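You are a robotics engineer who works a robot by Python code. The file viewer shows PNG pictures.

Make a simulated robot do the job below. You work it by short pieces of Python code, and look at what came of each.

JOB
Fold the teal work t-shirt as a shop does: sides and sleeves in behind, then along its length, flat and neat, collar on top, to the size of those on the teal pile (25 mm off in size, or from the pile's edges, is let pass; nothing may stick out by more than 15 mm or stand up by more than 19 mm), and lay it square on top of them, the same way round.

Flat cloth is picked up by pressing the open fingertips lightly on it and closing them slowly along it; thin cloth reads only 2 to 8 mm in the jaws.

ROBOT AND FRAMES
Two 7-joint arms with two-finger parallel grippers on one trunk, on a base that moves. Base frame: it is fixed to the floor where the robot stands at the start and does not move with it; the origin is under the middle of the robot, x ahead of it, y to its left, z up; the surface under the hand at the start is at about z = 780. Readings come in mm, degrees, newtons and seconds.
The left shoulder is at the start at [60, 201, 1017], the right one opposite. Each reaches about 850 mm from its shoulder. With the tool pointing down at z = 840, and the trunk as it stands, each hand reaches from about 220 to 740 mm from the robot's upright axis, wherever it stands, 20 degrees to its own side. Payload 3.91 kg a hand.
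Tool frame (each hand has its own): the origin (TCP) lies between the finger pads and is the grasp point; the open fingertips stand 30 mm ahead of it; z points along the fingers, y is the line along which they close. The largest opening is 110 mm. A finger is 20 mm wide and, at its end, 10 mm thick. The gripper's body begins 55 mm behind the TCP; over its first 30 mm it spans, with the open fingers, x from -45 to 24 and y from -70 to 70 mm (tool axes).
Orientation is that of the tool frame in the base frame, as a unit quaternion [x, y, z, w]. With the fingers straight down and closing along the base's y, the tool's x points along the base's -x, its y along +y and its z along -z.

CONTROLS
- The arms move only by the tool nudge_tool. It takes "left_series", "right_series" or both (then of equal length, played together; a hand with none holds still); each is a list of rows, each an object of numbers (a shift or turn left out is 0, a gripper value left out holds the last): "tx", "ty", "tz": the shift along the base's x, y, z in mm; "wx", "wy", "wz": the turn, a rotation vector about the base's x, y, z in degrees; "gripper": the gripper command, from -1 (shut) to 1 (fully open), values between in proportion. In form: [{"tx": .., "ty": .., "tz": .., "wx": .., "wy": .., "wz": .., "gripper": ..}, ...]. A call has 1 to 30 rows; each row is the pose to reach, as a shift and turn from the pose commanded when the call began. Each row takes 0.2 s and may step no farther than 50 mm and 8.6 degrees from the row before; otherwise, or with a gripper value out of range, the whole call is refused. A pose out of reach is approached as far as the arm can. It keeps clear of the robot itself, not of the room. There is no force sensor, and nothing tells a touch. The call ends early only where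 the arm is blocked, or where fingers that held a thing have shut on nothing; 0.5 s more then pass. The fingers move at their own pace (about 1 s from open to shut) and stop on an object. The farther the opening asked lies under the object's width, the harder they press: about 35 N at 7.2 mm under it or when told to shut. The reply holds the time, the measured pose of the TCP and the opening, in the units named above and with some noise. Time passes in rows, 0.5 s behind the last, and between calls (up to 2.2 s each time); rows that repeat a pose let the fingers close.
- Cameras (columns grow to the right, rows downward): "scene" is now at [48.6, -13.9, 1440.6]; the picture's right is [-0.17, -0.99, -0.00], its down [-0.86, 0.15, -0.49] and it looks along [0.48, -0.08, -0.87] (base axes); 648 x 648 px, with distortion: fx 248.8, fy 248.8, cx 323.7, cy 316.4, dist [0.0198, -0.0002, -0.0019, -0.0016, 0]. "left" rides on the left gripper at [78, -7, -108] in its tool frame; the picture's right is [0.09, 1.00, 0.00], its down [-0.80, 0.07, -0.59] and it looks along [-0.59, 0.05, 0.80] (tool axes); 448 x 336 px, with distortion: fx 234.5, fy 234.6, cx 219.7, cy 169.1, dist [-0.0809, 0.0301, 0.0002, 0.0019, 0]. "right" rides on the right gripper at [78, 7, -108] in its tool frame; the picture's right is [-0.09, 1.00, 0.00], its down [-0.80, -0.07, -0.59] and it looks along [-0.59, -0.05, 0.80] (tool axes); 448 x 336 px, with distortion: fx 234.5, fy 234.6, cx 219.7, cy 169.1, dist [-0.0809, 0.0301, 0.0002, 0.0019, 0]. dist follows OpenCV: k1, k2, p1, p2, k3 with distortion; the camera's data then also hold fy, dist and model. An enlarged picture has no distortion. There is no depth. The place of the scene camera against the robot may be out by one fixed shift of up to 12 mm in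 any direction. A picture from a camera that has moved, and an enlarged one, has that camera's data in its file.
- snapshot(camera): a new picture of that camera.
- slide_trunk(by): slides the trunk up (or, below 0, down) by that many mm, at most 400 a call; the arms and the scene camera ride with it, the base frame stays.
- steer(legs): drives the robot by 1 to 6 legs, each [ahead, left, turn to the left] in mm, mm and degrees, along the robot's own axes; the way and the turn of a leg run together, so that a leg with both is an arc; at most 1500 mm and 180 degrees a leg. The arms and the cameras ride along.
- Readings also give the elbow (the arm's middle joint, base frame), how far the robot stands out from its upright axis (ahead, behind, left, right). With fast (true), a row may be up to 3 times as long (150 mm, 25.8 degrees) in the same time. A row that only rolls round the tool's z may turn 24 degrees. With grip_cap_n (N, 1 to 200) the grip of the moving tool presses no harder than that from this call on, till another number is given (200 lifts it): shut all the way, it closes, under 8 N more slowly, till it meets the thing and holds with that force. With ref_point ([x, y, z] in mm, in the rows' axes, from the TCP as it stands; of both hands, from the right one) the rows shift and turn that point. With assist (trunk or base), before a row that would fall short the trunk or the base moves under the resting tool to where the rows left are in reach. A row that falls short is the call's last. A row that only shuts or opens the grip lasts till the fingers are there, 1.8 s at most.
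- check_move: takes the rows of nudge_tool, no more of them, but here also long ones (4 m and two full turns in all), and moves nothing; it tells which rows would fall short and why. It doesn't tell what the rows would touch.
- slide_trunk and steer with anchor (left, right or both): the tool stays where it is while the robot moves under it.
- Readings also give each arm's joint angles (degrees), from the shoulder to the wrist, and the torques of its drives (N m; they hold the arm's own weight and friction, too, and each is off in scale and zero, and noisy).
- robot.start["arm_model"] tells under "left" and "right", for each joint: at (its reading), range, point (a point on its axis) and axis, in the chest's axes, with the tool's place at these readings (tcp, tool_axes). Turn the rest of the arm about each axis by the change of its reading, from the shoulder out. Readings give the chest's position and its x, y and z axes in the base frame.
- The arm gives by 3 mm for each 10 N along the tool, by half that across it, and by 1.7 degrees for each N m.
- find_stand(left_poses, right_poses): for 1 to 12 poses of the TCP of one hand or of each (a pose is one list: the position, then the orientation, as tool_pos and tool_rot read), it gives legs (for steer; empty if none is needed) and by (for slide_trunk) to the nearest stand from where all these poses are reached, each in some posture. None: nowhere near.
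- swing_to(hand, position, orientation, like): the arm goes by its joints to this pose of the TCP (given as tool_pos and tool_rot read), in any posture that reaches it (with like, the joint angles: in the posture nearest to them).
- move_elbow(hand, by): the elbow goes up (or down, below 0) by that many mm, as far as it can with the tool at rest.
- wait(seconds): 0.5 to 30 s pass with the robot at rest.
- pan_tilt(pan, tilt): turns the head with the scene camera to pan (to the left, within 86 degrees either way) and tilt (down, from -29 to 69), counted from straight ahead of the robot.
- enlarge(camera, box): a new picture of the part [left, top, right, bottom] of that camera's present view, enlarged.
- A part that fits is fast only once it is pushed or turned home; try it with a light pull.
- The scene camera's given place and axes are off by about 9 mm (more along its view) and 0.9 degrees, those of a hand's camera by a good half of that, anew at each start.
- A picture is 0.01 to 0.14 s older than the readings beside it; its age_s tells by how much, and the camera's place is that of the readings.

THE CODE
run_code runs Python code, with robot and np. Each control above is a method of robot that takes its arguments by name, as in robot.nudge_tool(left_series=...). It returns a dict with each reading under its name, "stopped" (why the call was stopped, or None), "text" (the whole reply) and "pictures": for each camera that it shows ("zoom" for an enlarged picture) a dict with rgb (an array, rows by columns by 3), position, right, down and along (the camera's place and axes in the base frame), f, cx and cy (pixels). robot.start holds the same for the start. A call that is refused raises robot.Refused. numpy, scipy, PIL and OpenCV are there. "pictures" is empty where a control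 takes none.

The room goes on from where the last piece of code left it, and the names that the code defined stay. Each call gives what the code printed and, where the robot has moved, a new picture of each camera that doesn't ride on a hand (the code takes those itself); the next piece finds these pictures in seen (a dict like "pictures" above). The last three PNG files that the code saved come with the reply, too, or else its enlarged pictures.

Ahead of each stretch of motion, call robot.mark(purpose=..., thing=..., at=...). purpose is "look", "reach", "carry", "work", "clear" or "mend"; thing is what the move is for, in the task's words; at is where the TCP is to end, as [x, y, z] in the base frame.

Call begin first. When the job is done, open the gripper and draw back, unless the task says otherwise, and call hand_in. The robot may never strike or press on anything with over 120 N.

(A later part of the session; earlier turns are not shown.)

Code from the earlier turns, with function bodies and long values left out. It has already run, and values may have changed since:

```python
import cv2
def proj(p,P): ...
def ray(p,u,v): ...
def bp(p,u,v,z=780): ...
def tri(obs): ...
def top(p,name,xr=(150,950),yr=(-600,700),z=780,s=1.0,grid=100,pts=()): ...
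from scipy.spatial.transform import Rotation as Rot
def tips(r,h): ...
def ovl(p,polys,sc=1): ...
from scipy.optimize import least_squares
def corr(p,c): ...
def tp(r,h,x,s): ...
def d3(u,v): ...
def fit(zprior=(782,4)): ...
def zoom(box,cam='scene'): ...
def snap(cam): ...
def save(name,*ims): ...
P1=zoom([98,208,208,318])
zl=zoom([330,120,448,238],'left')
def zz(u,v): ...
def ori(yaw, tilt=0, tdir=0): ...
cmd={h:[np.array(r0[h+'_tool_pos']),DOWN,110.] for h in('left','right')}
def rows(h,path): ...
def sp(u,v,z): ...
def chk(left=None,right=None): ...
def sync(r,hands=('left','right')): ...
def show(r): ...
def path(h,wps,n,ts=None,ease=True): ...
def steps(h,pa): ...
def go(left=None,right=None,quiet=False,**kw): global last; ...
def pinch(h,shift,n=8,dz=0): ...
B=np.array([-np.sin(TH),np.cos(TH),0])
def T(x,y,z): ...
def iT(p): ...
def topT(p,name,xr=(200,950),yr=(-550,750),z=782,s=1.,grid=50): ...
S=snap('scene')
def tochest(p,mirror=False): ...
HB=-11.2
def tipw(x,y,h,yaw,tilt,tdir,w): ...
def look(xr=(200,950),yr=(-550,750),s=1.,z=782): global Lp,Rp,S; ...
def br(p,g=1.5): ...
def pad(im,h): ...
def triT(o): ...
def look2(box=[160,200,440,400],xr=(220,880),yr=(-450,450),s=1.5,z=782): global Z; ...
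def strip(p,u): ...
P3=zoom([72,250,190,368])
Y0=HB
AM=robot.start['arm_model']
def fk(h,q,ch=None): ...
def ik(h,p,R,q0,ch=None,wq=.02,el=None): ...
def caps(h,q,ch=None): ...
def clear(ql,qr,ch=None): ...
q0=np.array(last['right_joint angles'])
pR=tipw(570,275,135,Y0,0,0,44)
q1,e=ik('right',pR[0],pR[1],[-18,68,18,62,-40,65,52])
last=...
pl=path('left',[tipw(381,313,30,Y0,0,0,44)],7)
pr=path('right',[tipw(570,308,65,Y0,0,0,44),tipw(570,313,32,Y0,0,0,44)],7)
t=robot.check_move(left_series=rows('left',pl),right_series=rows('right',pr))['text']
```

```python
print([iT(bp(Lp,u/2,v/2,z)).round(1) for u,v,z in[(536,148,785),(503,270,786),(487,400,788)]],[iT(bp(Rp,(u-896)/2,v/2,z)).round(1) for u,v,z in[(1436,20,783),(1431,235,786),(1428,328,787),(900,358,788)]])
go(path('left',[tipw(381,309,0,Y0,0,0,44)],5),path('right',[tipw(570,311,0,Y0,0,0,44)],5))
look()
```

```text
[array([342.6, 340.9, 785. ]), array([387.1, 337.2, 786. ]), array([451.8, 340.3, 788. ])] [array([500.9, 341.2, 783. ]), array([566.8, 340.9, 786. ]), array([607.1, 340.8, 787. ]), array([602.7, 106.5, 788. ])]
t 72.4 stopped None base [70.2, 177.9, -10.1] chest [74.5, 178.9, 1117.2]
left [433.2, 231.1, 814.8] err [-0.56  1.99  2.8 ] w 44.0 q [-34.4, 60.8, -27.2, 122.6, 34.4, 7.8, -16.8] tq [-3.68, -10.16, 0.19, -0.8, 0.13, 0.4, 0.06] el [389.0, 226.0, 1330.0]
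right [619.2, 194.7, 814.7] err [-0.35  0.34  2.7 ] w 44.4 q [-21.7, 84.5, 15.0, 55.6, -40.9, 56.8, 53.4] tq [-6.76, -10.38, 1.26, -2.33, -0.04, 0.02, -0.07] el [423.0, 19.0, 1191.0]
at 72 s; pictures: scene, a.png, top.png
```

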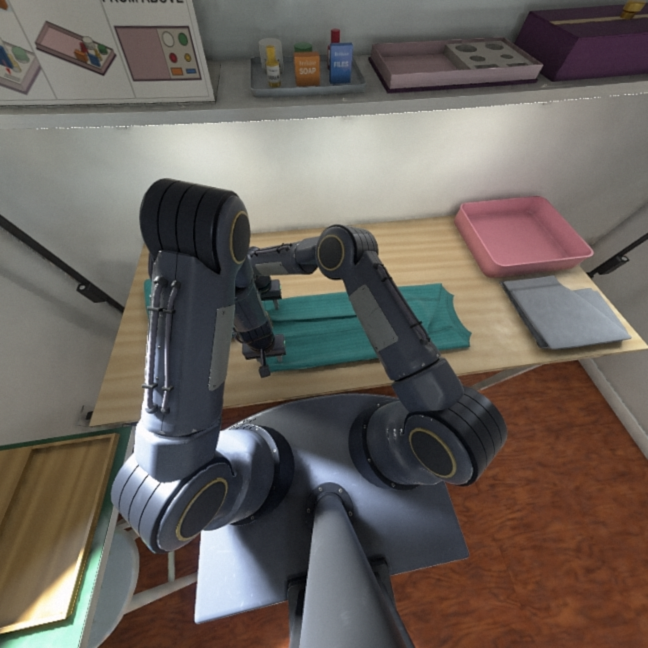

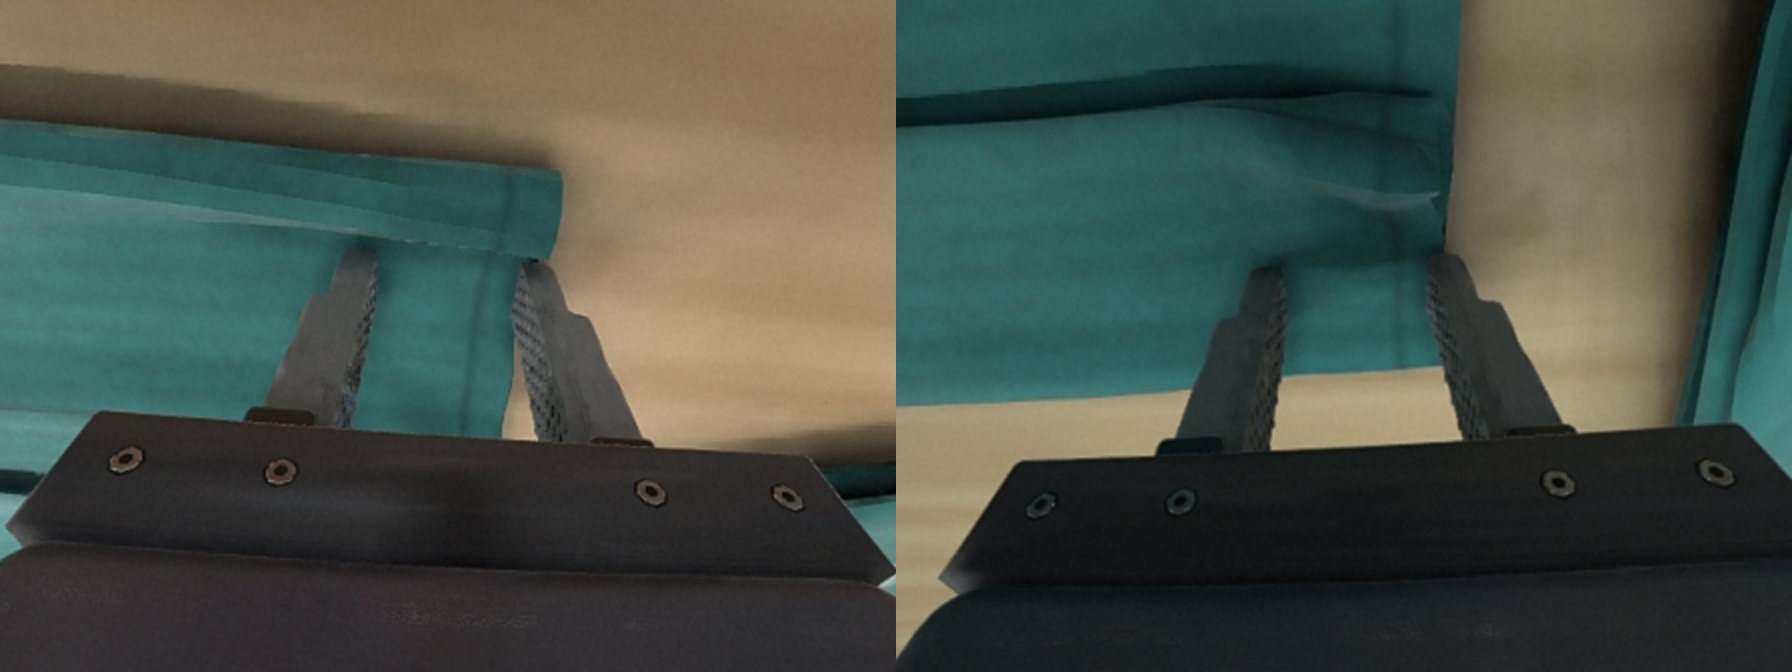

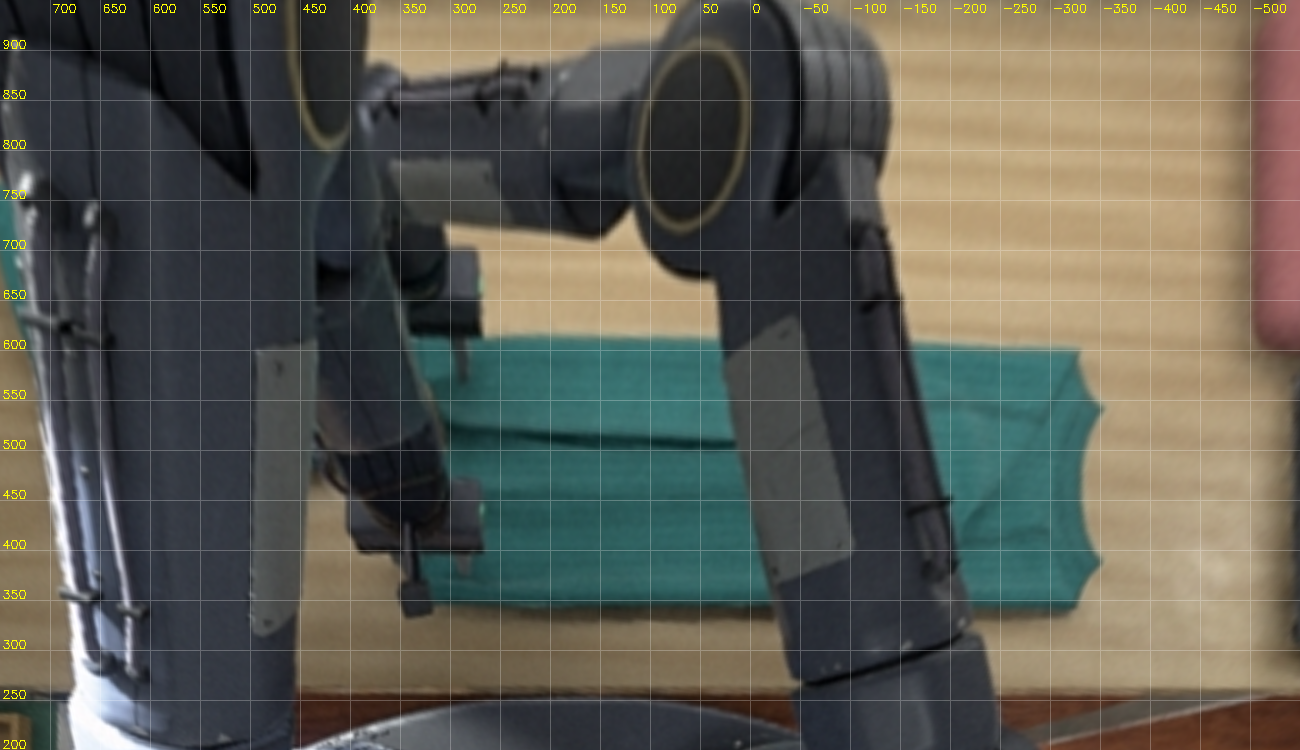

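```python
cmd['left'][0]=cmd['left'][0]+[0,1.7,0]
go(pinch('left',-B*19,8),pinch('right',-B*19,8))
look()
```

```text
t 74.4 stopped None base [70.2, 177.9, -10.1] chest [74.3, 179.0, 1116.9]
left [430.0, 212.6, 815.0] err [-0.07  0.43  3.  ] w 8.0 q [-38.4, 62.3, -27.7, 121.3, 35.8, 9.5, -13.9] tq [-3.35, -10.13, 1.31, -0.58, 0.22, 0.21, 0.05] el [377.0, 207.0, 1328.0]
right [616.2, 177.7, 815.0] err [0.34 1.97 3.  ] w 8.4 q [-20.1, 82.5, 14.4, 59.0, -41.1, 55.2, 53.1] tq [-5.32, -10.54, 0.54, -1.76, -0.35, 0.34, -0.01] el [423.0, 6.0, 1198.0]
at 74 s; pictures: scene, a.png, top.png
```

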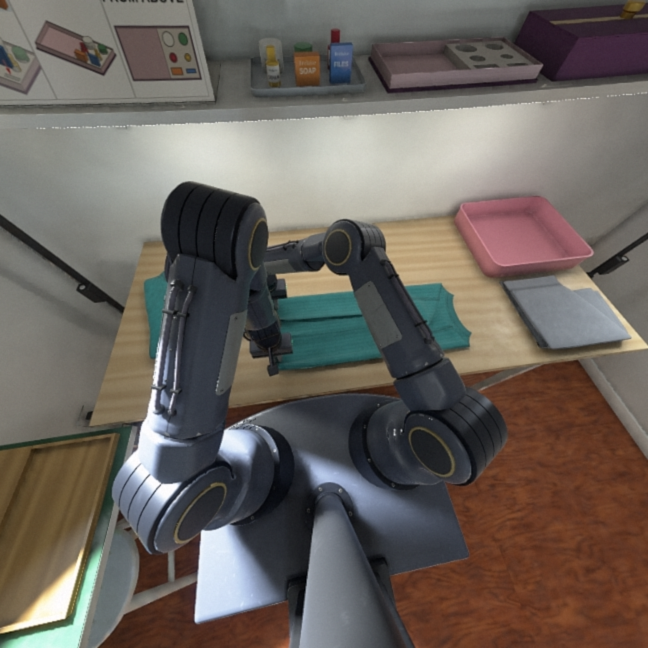

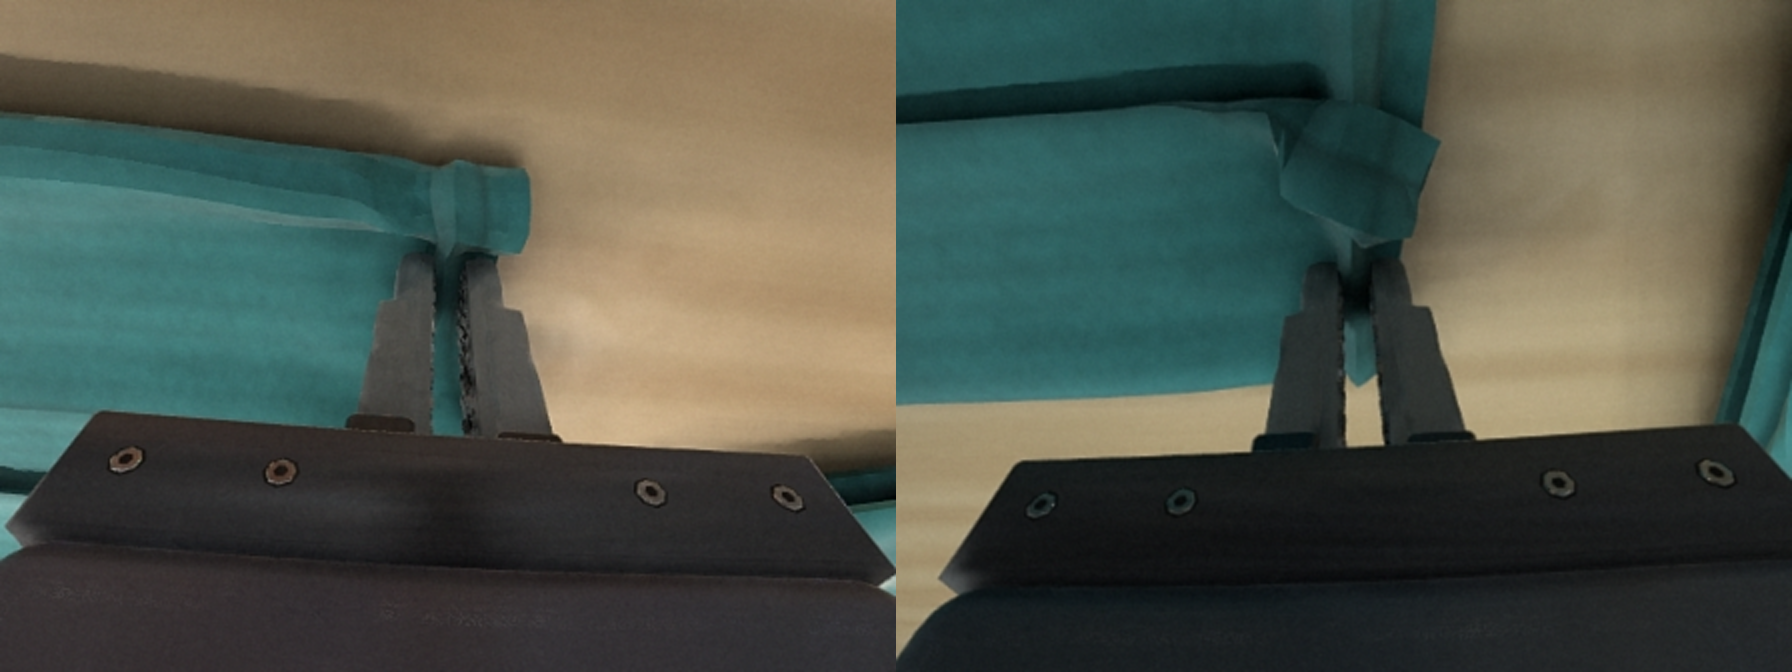

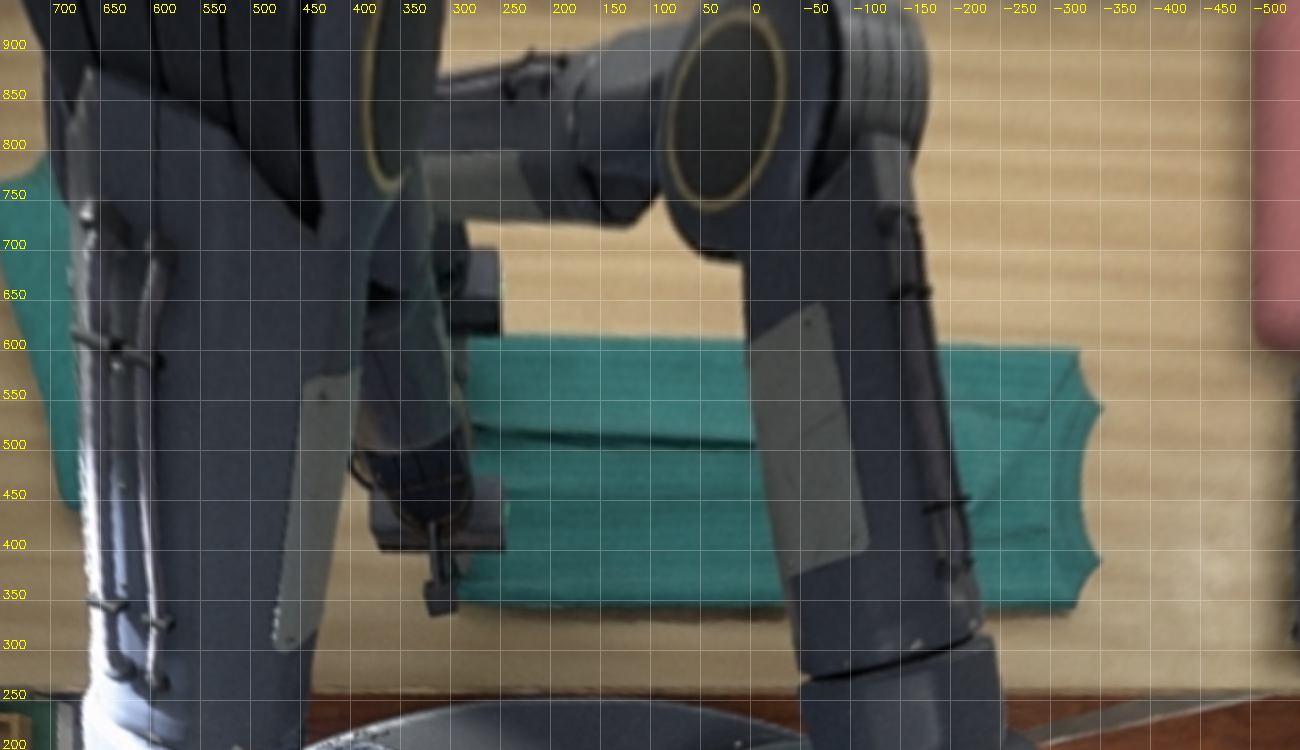

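```python
left_=HB+90
def pair(y,h,tilt,w=0,dx=0): return tipw(381+dx,y,h,Y0,tilt,left_,w),tipw(570+dx,y,h,Y0,tilt,left_,w)
for dB in(400,440,480):
    seq=[pair(280,70,0),pair(220,160,5),pair(-275+dB,25,35,dx=-5),pair(-290+dB,25,5,44,dx=-5),pair(-350+dB,22,0,16,dx=-5)]
    print(dB,end=' ');chk([s[0] for s in seq],[s[1] for s in seq])
```

```text
400 every row is in reach
440 every row is in reach
480 every row is in reach
at 75 s; pictures: scene
```

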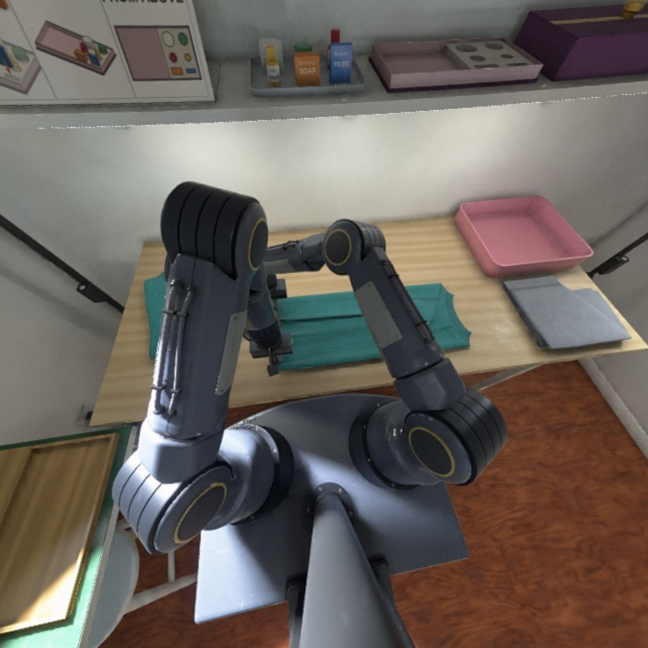

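```python
robot.mark(purpose='work',thing='teal t-shirt, fold along its length',at=[float(a) for a in T(565,-285,830)])
seq=[pair(274,75,0),pair(208,168,8)]
go(path('left',[s[0] for s in seq],11),path('right',[s[1] for s in seq],11))
look2(box=[200,220,480,410])
```

```text
t 78.2 stopped None base [70.2, 177.8, -10.1] chest [74.7, 177.9, 1117.5]
left [412.6, 125.1, 979.8] err [-0.73 -0.84  0.09] w 7.8 q [-79.3, 55.3, -53.8, 111.8, 25.1, 49.5, 13.7] tq [-1.85, -11.51, -2.6, -3.8, -0.09, 0.0, -0.02] el [184.0, 170.0, 1392.0]
right [597.8, 88.9, 979.6] err [-0.93 -0.33 -0.11] w 8.3 q [-8.5, 55.1, 22.8, 77.6, -35.2, 59.7, 44.6] tq [-8.84, -11.16, 3.04, -3.58, 0.12, -0.08, 0.05] el [361.0, -106.0, 1313.0]
at 78 s; pictures: scene, a.png, top.png
```

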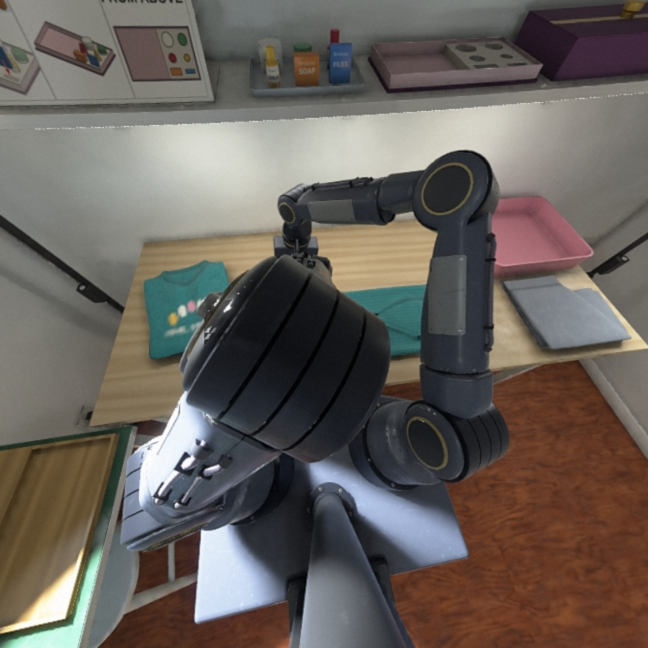

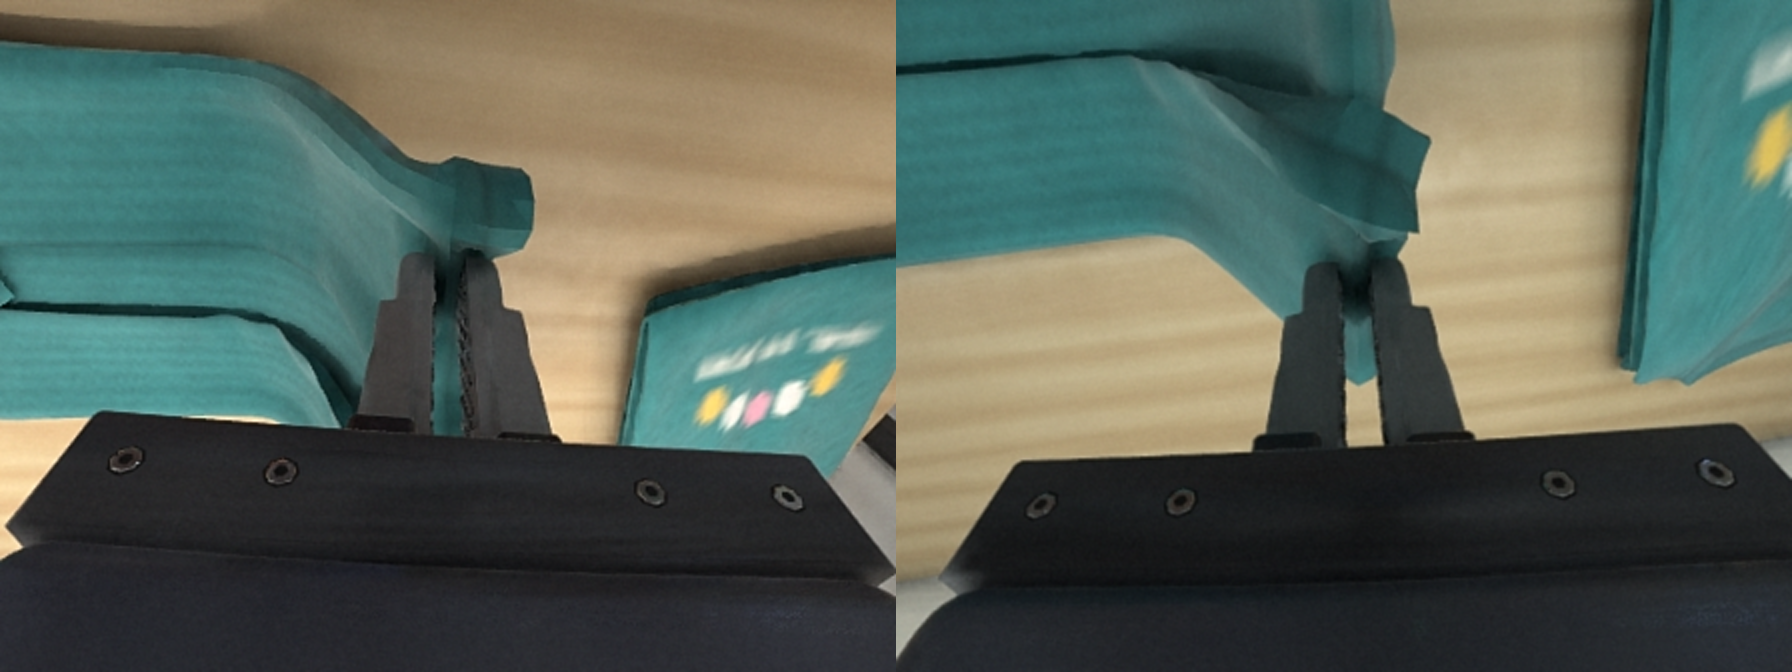

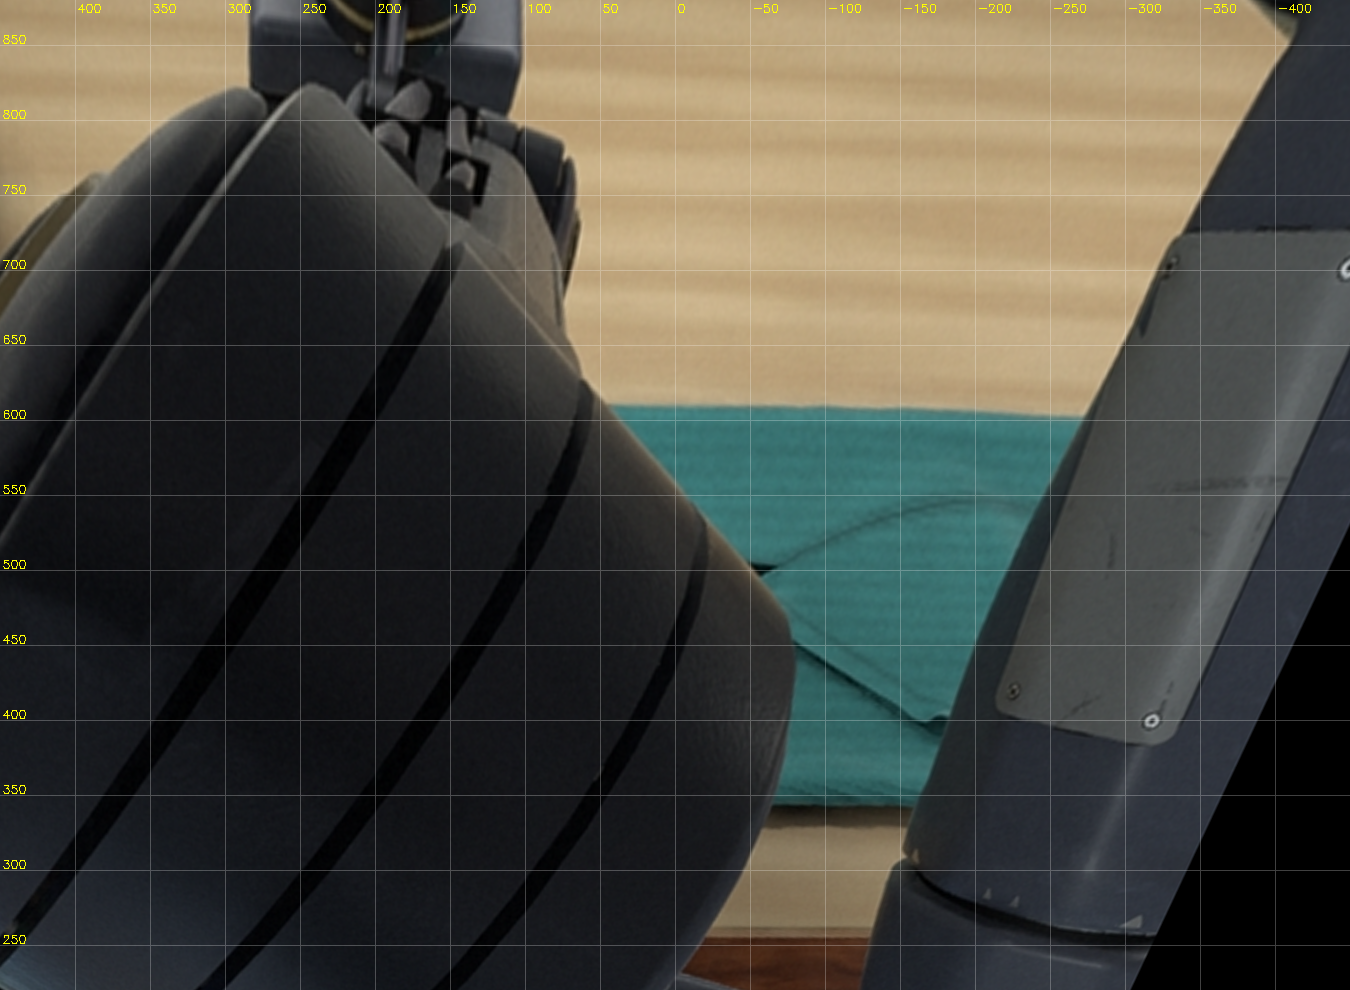

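```python
P4=zoom([135,250,250,365]);P5=zoom([340,120,448,210],'right');P6=zoom([300,110,448,240],'left')
save('a.png',P4,pad(cv2.resize(br(P5),None,fx=1.9,fy=1.9,interpolation=cv2.INTER_CUBIC),648))
```

```text
at 78 s; pictures: a.png
```

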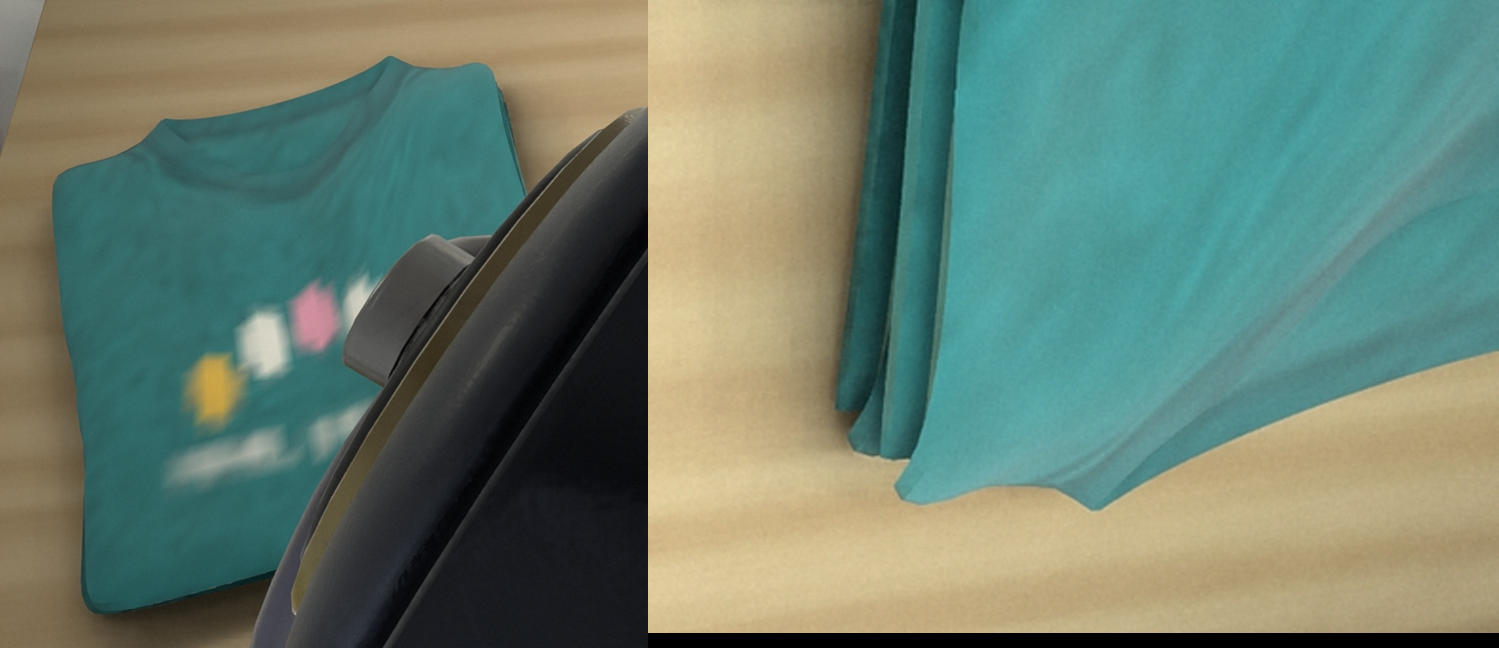

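```python
def z5(u,v): return ((u-648)/1.9,v/1.9)
print('tipR',triT([(P1,513,59),(P4,389,56),(P5,*z5(1096,511))]))
print('shR',triT([(P1,603,78),(P4,490,66),(P5,*z5(905,500))]))
print('tipL',triT([(P1,262,92),(P4,163,119),(P3,857-648,106)]))
print('yel',triT([(P1,215,362),(P4,212,388),(zl,*zz(1168,438))]),'pink',triT([(P1,343,307),(P4,314,317)]))
for z in (803,812):
    C={n:iT(bp(p,u,v,z))[:2] for n,p,u,v in[('NR',P1,592,486),('NL',P4,88,608),('FL',P4,54,180),('FR',P4,493,66),('tR',P4,389,56),('tL',P4,163,119),('Nmid',P1,300,538),('Lmid',P4,78,400),('Rmid',P1,601,300)]}
    print(z,{k:v.round(0) for k,v in C.items()})
    d=(C['FL']+C['FR']-C['NL']-C['NR']);d/=np.linalg.norm(d);n_=np.array([-d[1],d[0]])
    print(np.degrees(np.arctan2(d[1],d[0])),{k:np.round([(v-C['Nmid'])@d,(v-C['Nmid'])@n_]) for k,v in C.items()})
```

```text
tipR (array([821.9, 548. , 796.7]), [array([-0. , -0.6]), array([-0. ,  0.4]), array([-0.1, -0.1])])
shR (array([792. , 474.9, 808.5]), [array([3.3, 0.1]), array([-1.4,  0.2]), array([ 2.4, -0.2])])
tipL (array([781. , 689.2, 801.6]), [array([ 1.4, -1.7]), array([-0.5,  0.6]), array([-0.6,  1.2])])
yel (array([557.5, 619. , 811.7]), [array([3. , 0.6]), array([-0.8,  2.9]), array([0.5, 2.7])]) pink (array([599.8, 565.7, 812.4]), [array([ 0.9, -1.8]), array([-0.6,  1.7])])
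803 {'NR': array([491., 401.]), 'NL': array([433., 669.]), 'FL': array([738., 749.]), 'FR': array([797., 474.]), 'tR': array([816., 545.]), 'tL': array([780., 688.]), 'Nmid': array([453., 540.]), 'Lmid': array([568., 701.]), 'Rmid': array([617., 432.])}
14.03362301470805 {'NR': array([   3., -144.]), 'NL': array([ 12., 131.]), 'FL': array([327., 134.]), 'FR': array([ 318., -147.]), 'tR': array([353., -83.]), 'tL': array([353.,  65.]), 'Nmid': array([0., 0.]), 'Lmid': array([150., 129.]), 'Rmid': array([ 133., -145.])}
812 {'NR': array([484., 395.]), 'NL': array([429., 663.]), 'FL': array([730., 742.]), 'FR': array([789., 471.]), 'tR': array([807., 540.]), 'tL': array([772., 682.]), 'Nmid': array([447., 532.]), 'Lmid': array([562., 694.]), 'Rmid': array([609., 426.])}
14.271063968703906 {'NR': array([   2., -142.]), 'NL': array([ 15., 132.]), 'FL': array([325., 134.]), 'FR': array([ 315., -144.]), 'tR': array([351., -80.]), 'tL': array([351.,  65.]), 'Nmid': array([0., 0.]), 'Lmid': array([151., 129.]), 'Rmid': array([ 131., -143.])}
at 78 s; pictures: none, as the robot has not moved
```

```python
last=robot.steer(legs=[[-12,-400,0]]);sync(last);show(last)
print(iT(cmd['left'][0]),iT(cmd['right'][0]))
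look2(box=[200,220,480,410],yr=(-550,350))
```

```text
t 81.2 stopped None base [-10.6, -211.8, -10.1] chest [-7.2, -213.6, 1117.5]
left [330.6, -267.0, 979.7] err [0. 0. 0.] w 7.8 q [-79.3, 55.3, -53.8, 111.8, 25.1, 49.5, 13.7] tq [-1.8, -10.67, -2.86, -3.89, -0.11, 0.1, -0.03] el [103.0, -222.0, 1392.0]
right [516.2, -303.1, 979.8] err [0. 0. 0.] w 8.3 q [-8.5, 55.1, 22.8, 77.5, -35.2, 59.8, 44.6] tq [-8.68, -11.2, 3.11, -3.69, 0.16, -0.08, -0.02] el [279.0, -497.0, 1313.0]
[ 376.16 -197.7   979.7 ] [ 565.24 -197.06  979.8 ]
at 81 s; pictures: scene, a.png, top.png
```

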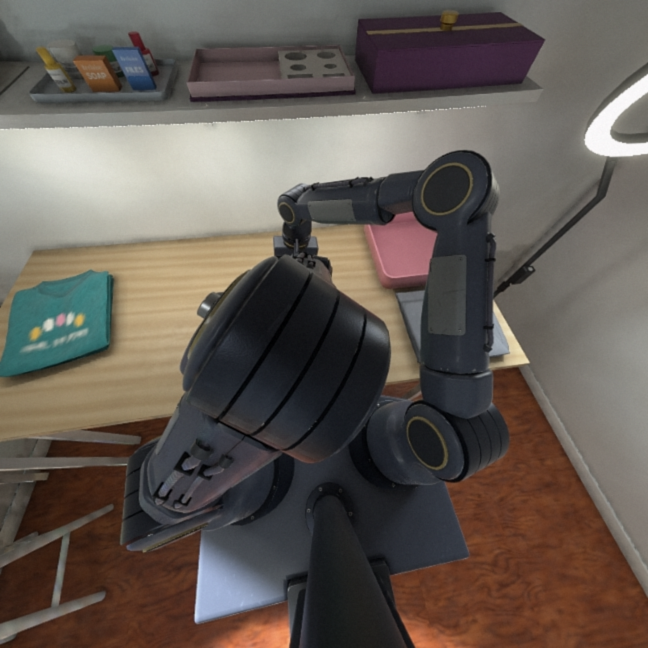

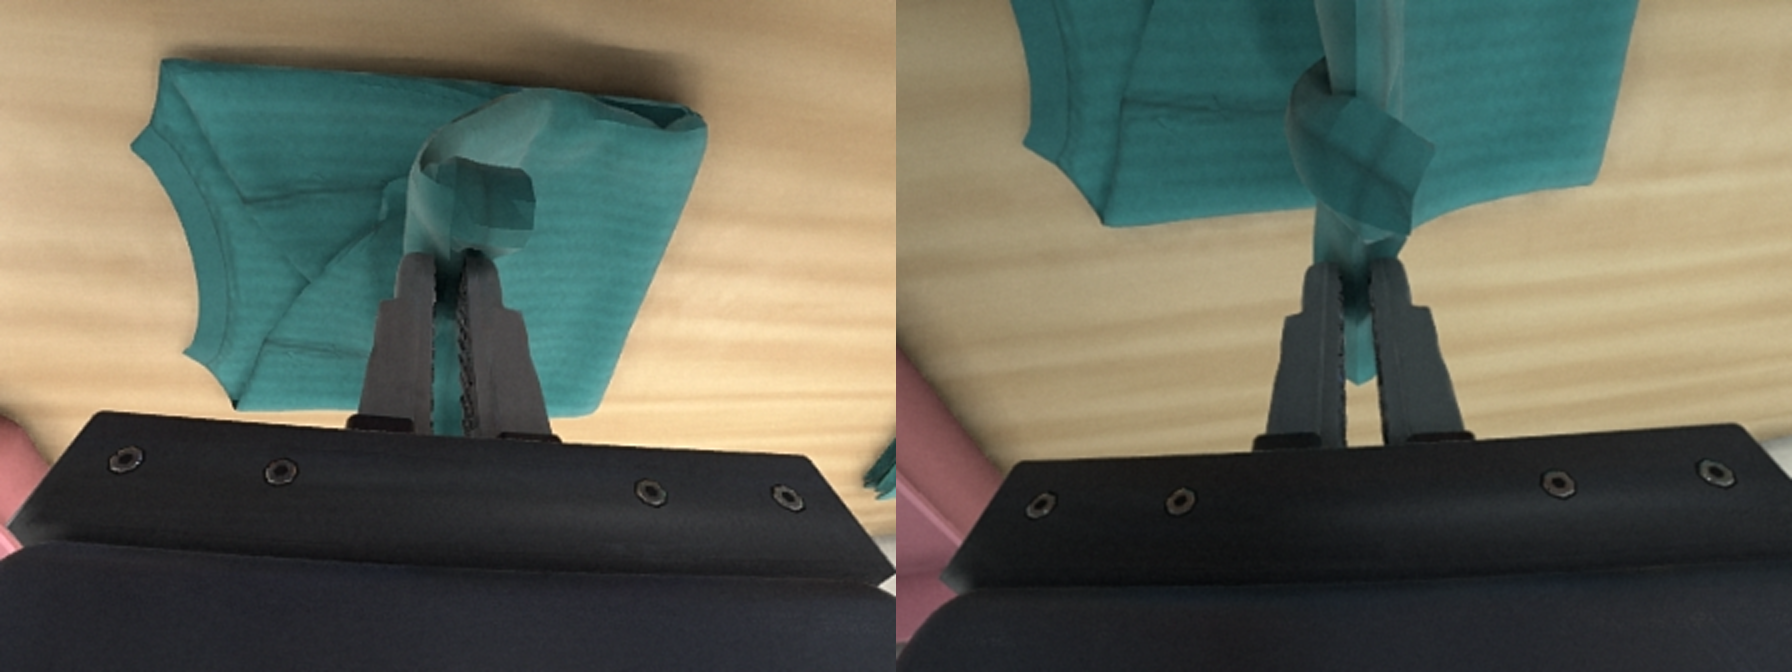

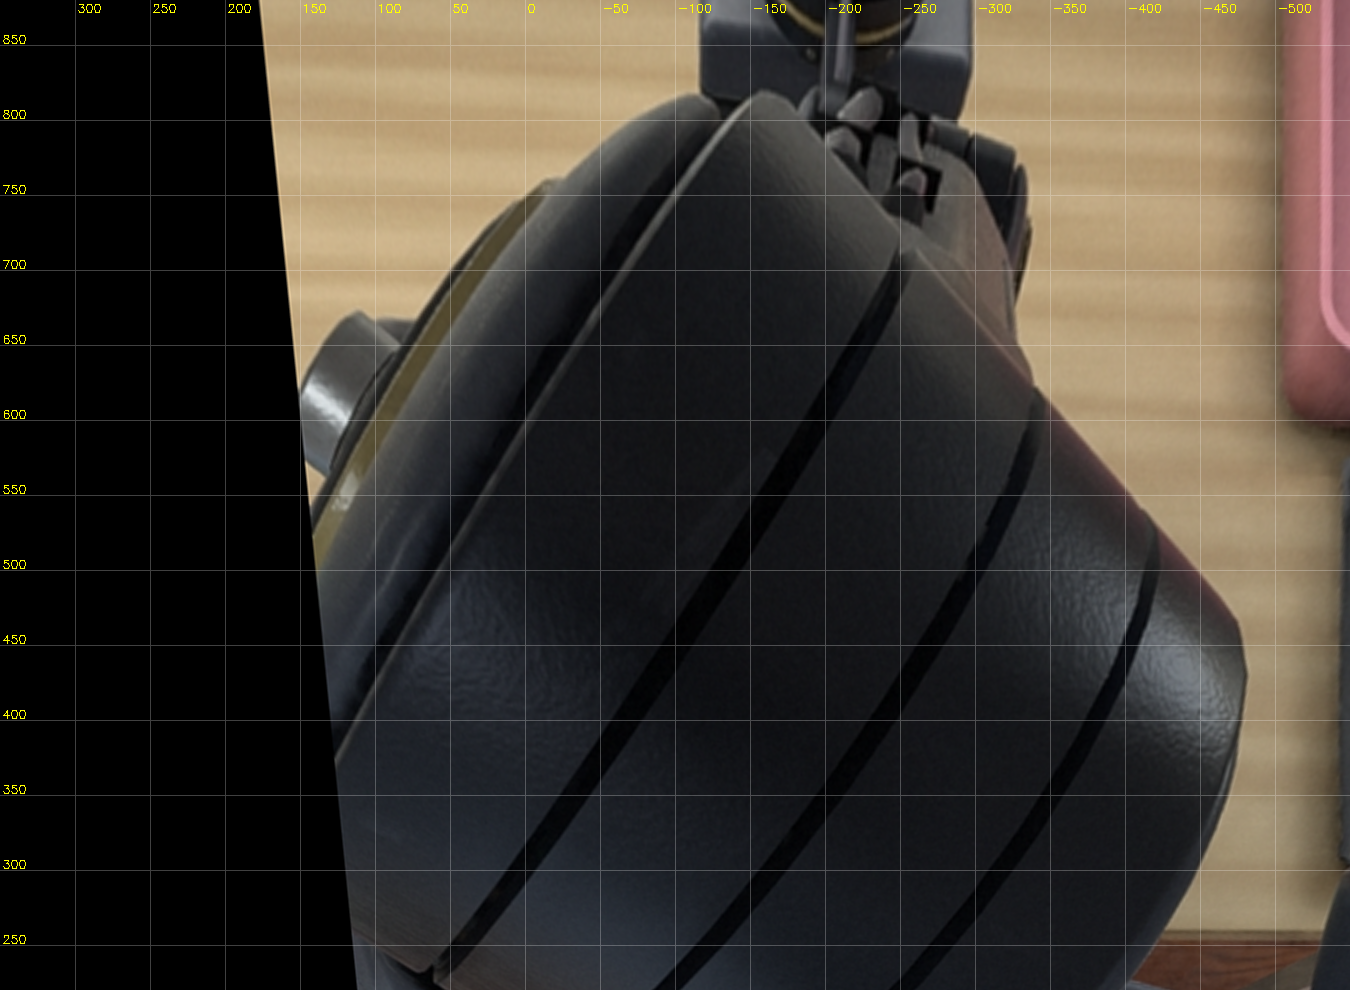

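```python
print('L: shN',iT(bp(Lp,163/2,59/2,786)),'colN',iT(bp(Lp,130/2,147/2,782)),'colF',iT(bp(Lp,183/2,351/2,782)),'shF',iT(bp(Lp,236/2,410/2,786)),'noseN',iT(bp(Lp,706/2,122/2,797)),'noseF',iT(bp(Lp,598/2,410/2,797)))
print('R: colF',iT(bp(Rp,(1023-896)/2,145/2,782)),'shF',iT(bp(Rp,(1103-896)/2,226/2,786)),'noseF',iT(bp(Rp,(1594-896)/2,182/2,797)))
r=iT(ray(S,586,140));p=iT(S['position']);print('lamp ray',[ (p+r*d).round(0) for d in(500,700,900,1100)])
```

```text
L: shN [ 335.93 -322.74  786.  ] colN [ 382.57 -352.77  782.  ] colF [ 532.27 -355.47  782.  ] shF [ 592.37 -325.47  786.  ] noseN [346.36  -8.57 797.  ] noseF [597.55  -5.14 797.  ]
R: colF [ 538.67 -355.8   782.  ] shF [ 591.69 -327.03  786.  ] noseF [601.9   -7.16 797.  ]
lamp ray [array([ 385., -581., 1365.]), array([ 503., -729., 1299.]), array([ 620., -876., 1233.]), array([  738., -1024.,  1167.])]
at 81 s; pictures: none, as the robot has not moved
```

```python
seq=[pair(-135,240,20,dx=-4),pair(-45,292,32,dx=-3),pair(22,272,35,dx=-2)]
seq2=[pair(-30,238,35,dx=-3),pair(-98,200,35,dx=-4),pair(-176,140,35,dx=-6),pair(-234,74,38,dx=-7),pair(-266,28,40,dx=-8)]
chk([s[0] for s in seq+seq2],[s[1] for s in seq+seq2])
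```

```text
every row is in reach
at 81 s; pictures: scene
```

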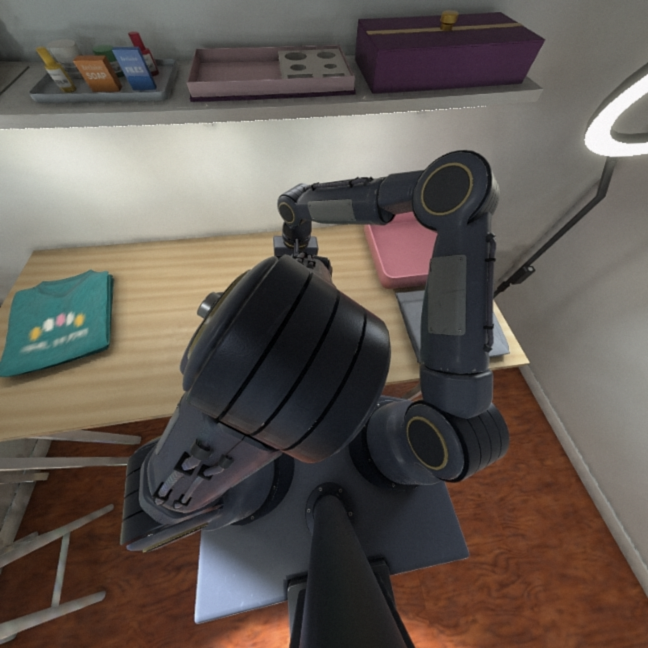

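```python
robot.mark(purpose='mend',thing='teal t-shirt, lengthwise fold rolled too far',at=[float(a) for a in seq2[-1][1][0]])
go(path('left',[s[0] for s in seq],14),path('right',[s[1] for s in seq],14))
look2(box=[200,220,480,410],yr=(-550,350))
```

```text
t 85.3 stopped None base [-10.6, -211.8, -10.1] chest [-7.1, -212.7, 1117.6]
left [372.6, -67.9, 1078.2] err [-0.11  1.01 -0.37] w 7.1 q [-84.1, 49.9, -79.7, 118.7, -7.0, 57.1, 9.5] tq [-1.93, -7.21, -2.84, -4.33, -0.55, 0.15, -0.02] el [82.0, -194.0, 1411.0]
right [557.9, -105.5, 1079.3] err [-0.21  0.12  0.73] w 7.6 q [-18.5, 64.5, 34.8, 57.2, -23.2, 55.5, 45.5] tq [-8.43, -12.88, 3.69, -3.61, 0.47, -0.46, -0.04] el [306.0, -432.0, 1288.0]
at 86 s; pictures: scene, a.png, top.png
```

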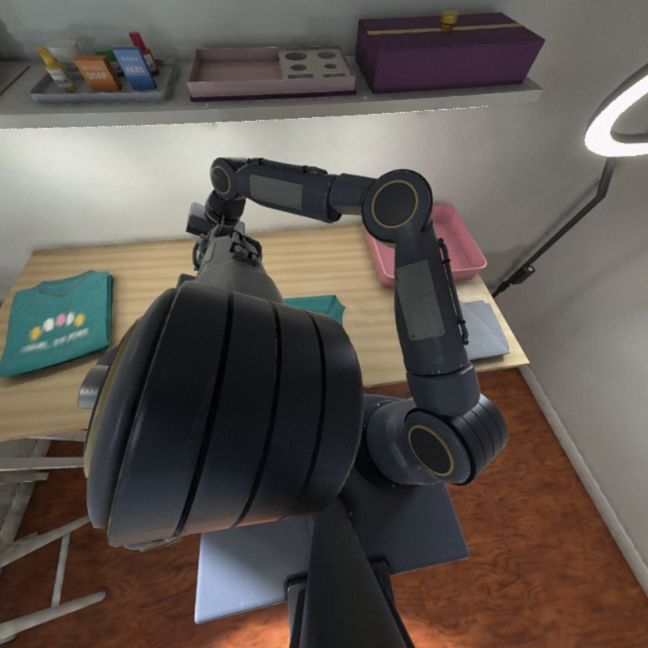

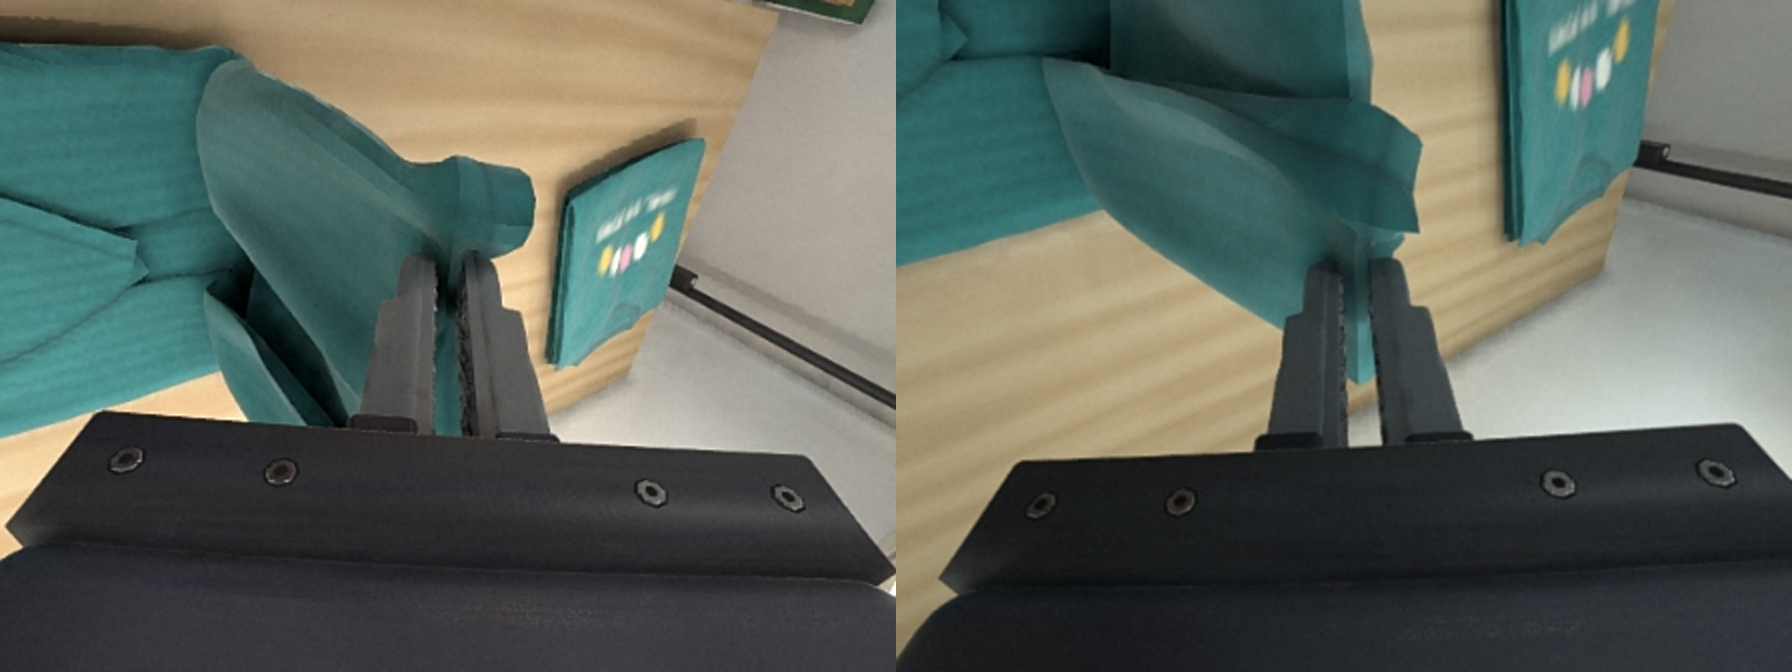

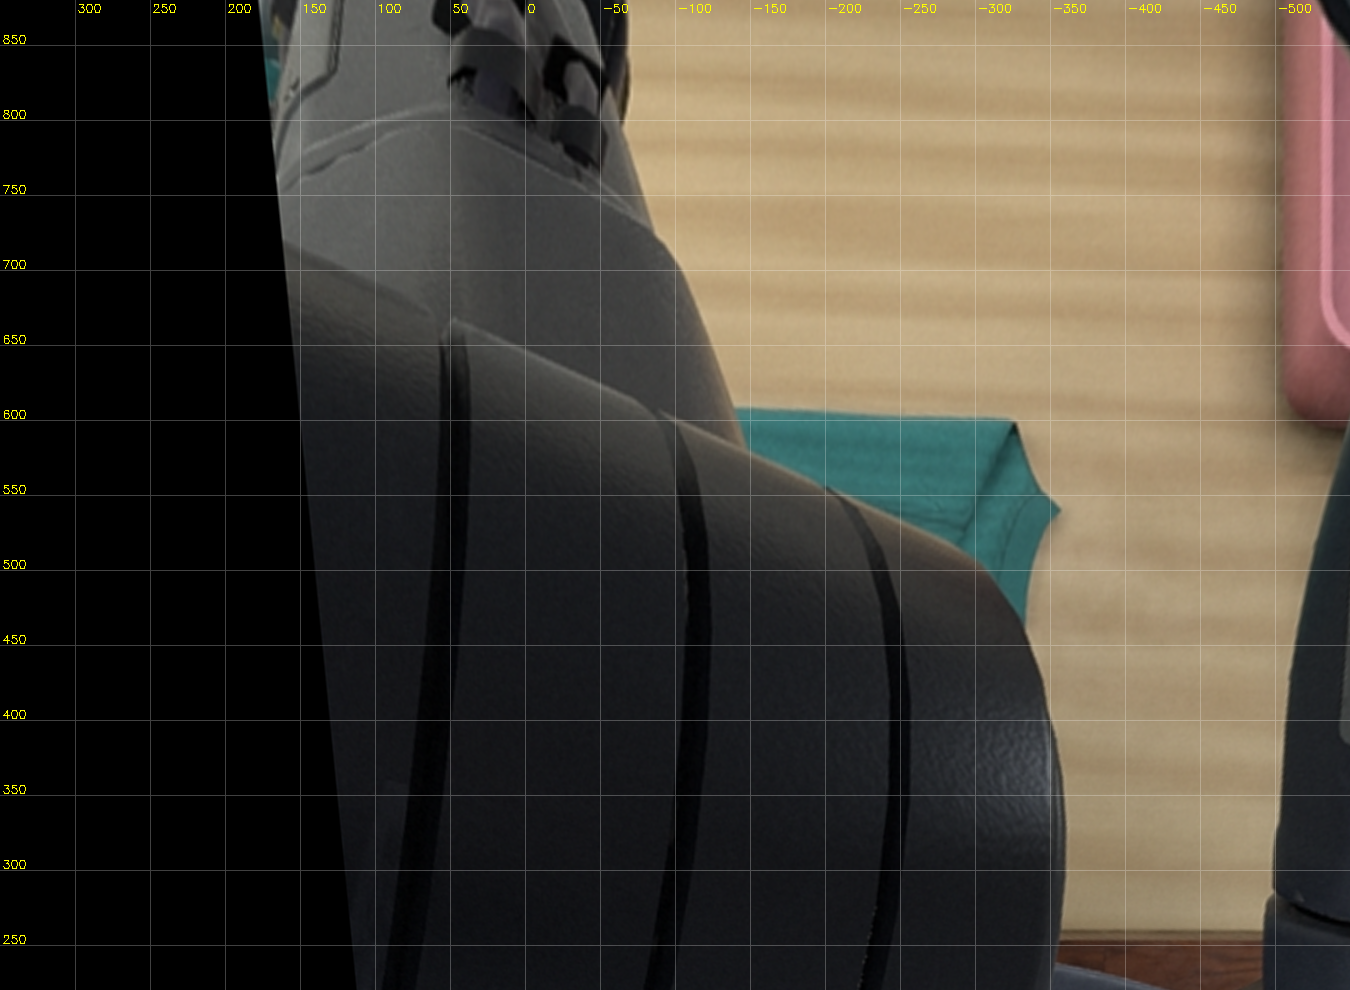

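```python
def pair(y,h,tilt,w=0,dx=0): return tipw(382+dx,y,h,Y0,tilt,left_,w),tipw(569+dx,y,h,Y0,tilt,left_,w)
robot.mark(purpose='work',thing='teal t-shirt, fold along its length',at=[float(a) for a in pair(-270,25,40,dx=-9)[1][0]])
seq2=[pair(-30,242,35,dx=-3),pair(-98,198,35,dx=-4),pair(-174,134,35,dx=-6),pair(-228,72,38,dx=-8),pair(-258,34,40,dx=-9)]
go(path('left',[s[0] for s in seq2],18),path('right',[s[1] for s in seq2],18))
look2(box=[200,220,480,410],yr=(-550,350))
```

```text
t 90.5 stopped None base [-10.6, -211.8, -10.1] chest [-7.3, -214.5, 1116.5]
left [311.7, -344.4, 838.8] err [-0.34  0.05 -0.18] w 7.1 q [-79.1, 93.5, -42.4, 78.6, 15.3, 69.0, 43.2] tq [-2.22, -18.23, -4.27, -2.18, -0.4, 0.5, -0.05] el [92.0, -350.0, 1211.0]
right [495.9, -380.7, 838.8] err [ 0.42  0.07 -0.18] w 7.6 q [29.3, 70.0, 36.9, 85.6, -26.2, 36.0, 9.3] tq [-9.06, -10.99, 4.34, -1.09, 0.47, -0.12, 0.09] el [254.0, -653.0, 1172.0]
at 92 s; pictures: scene, a.png, top.png
```

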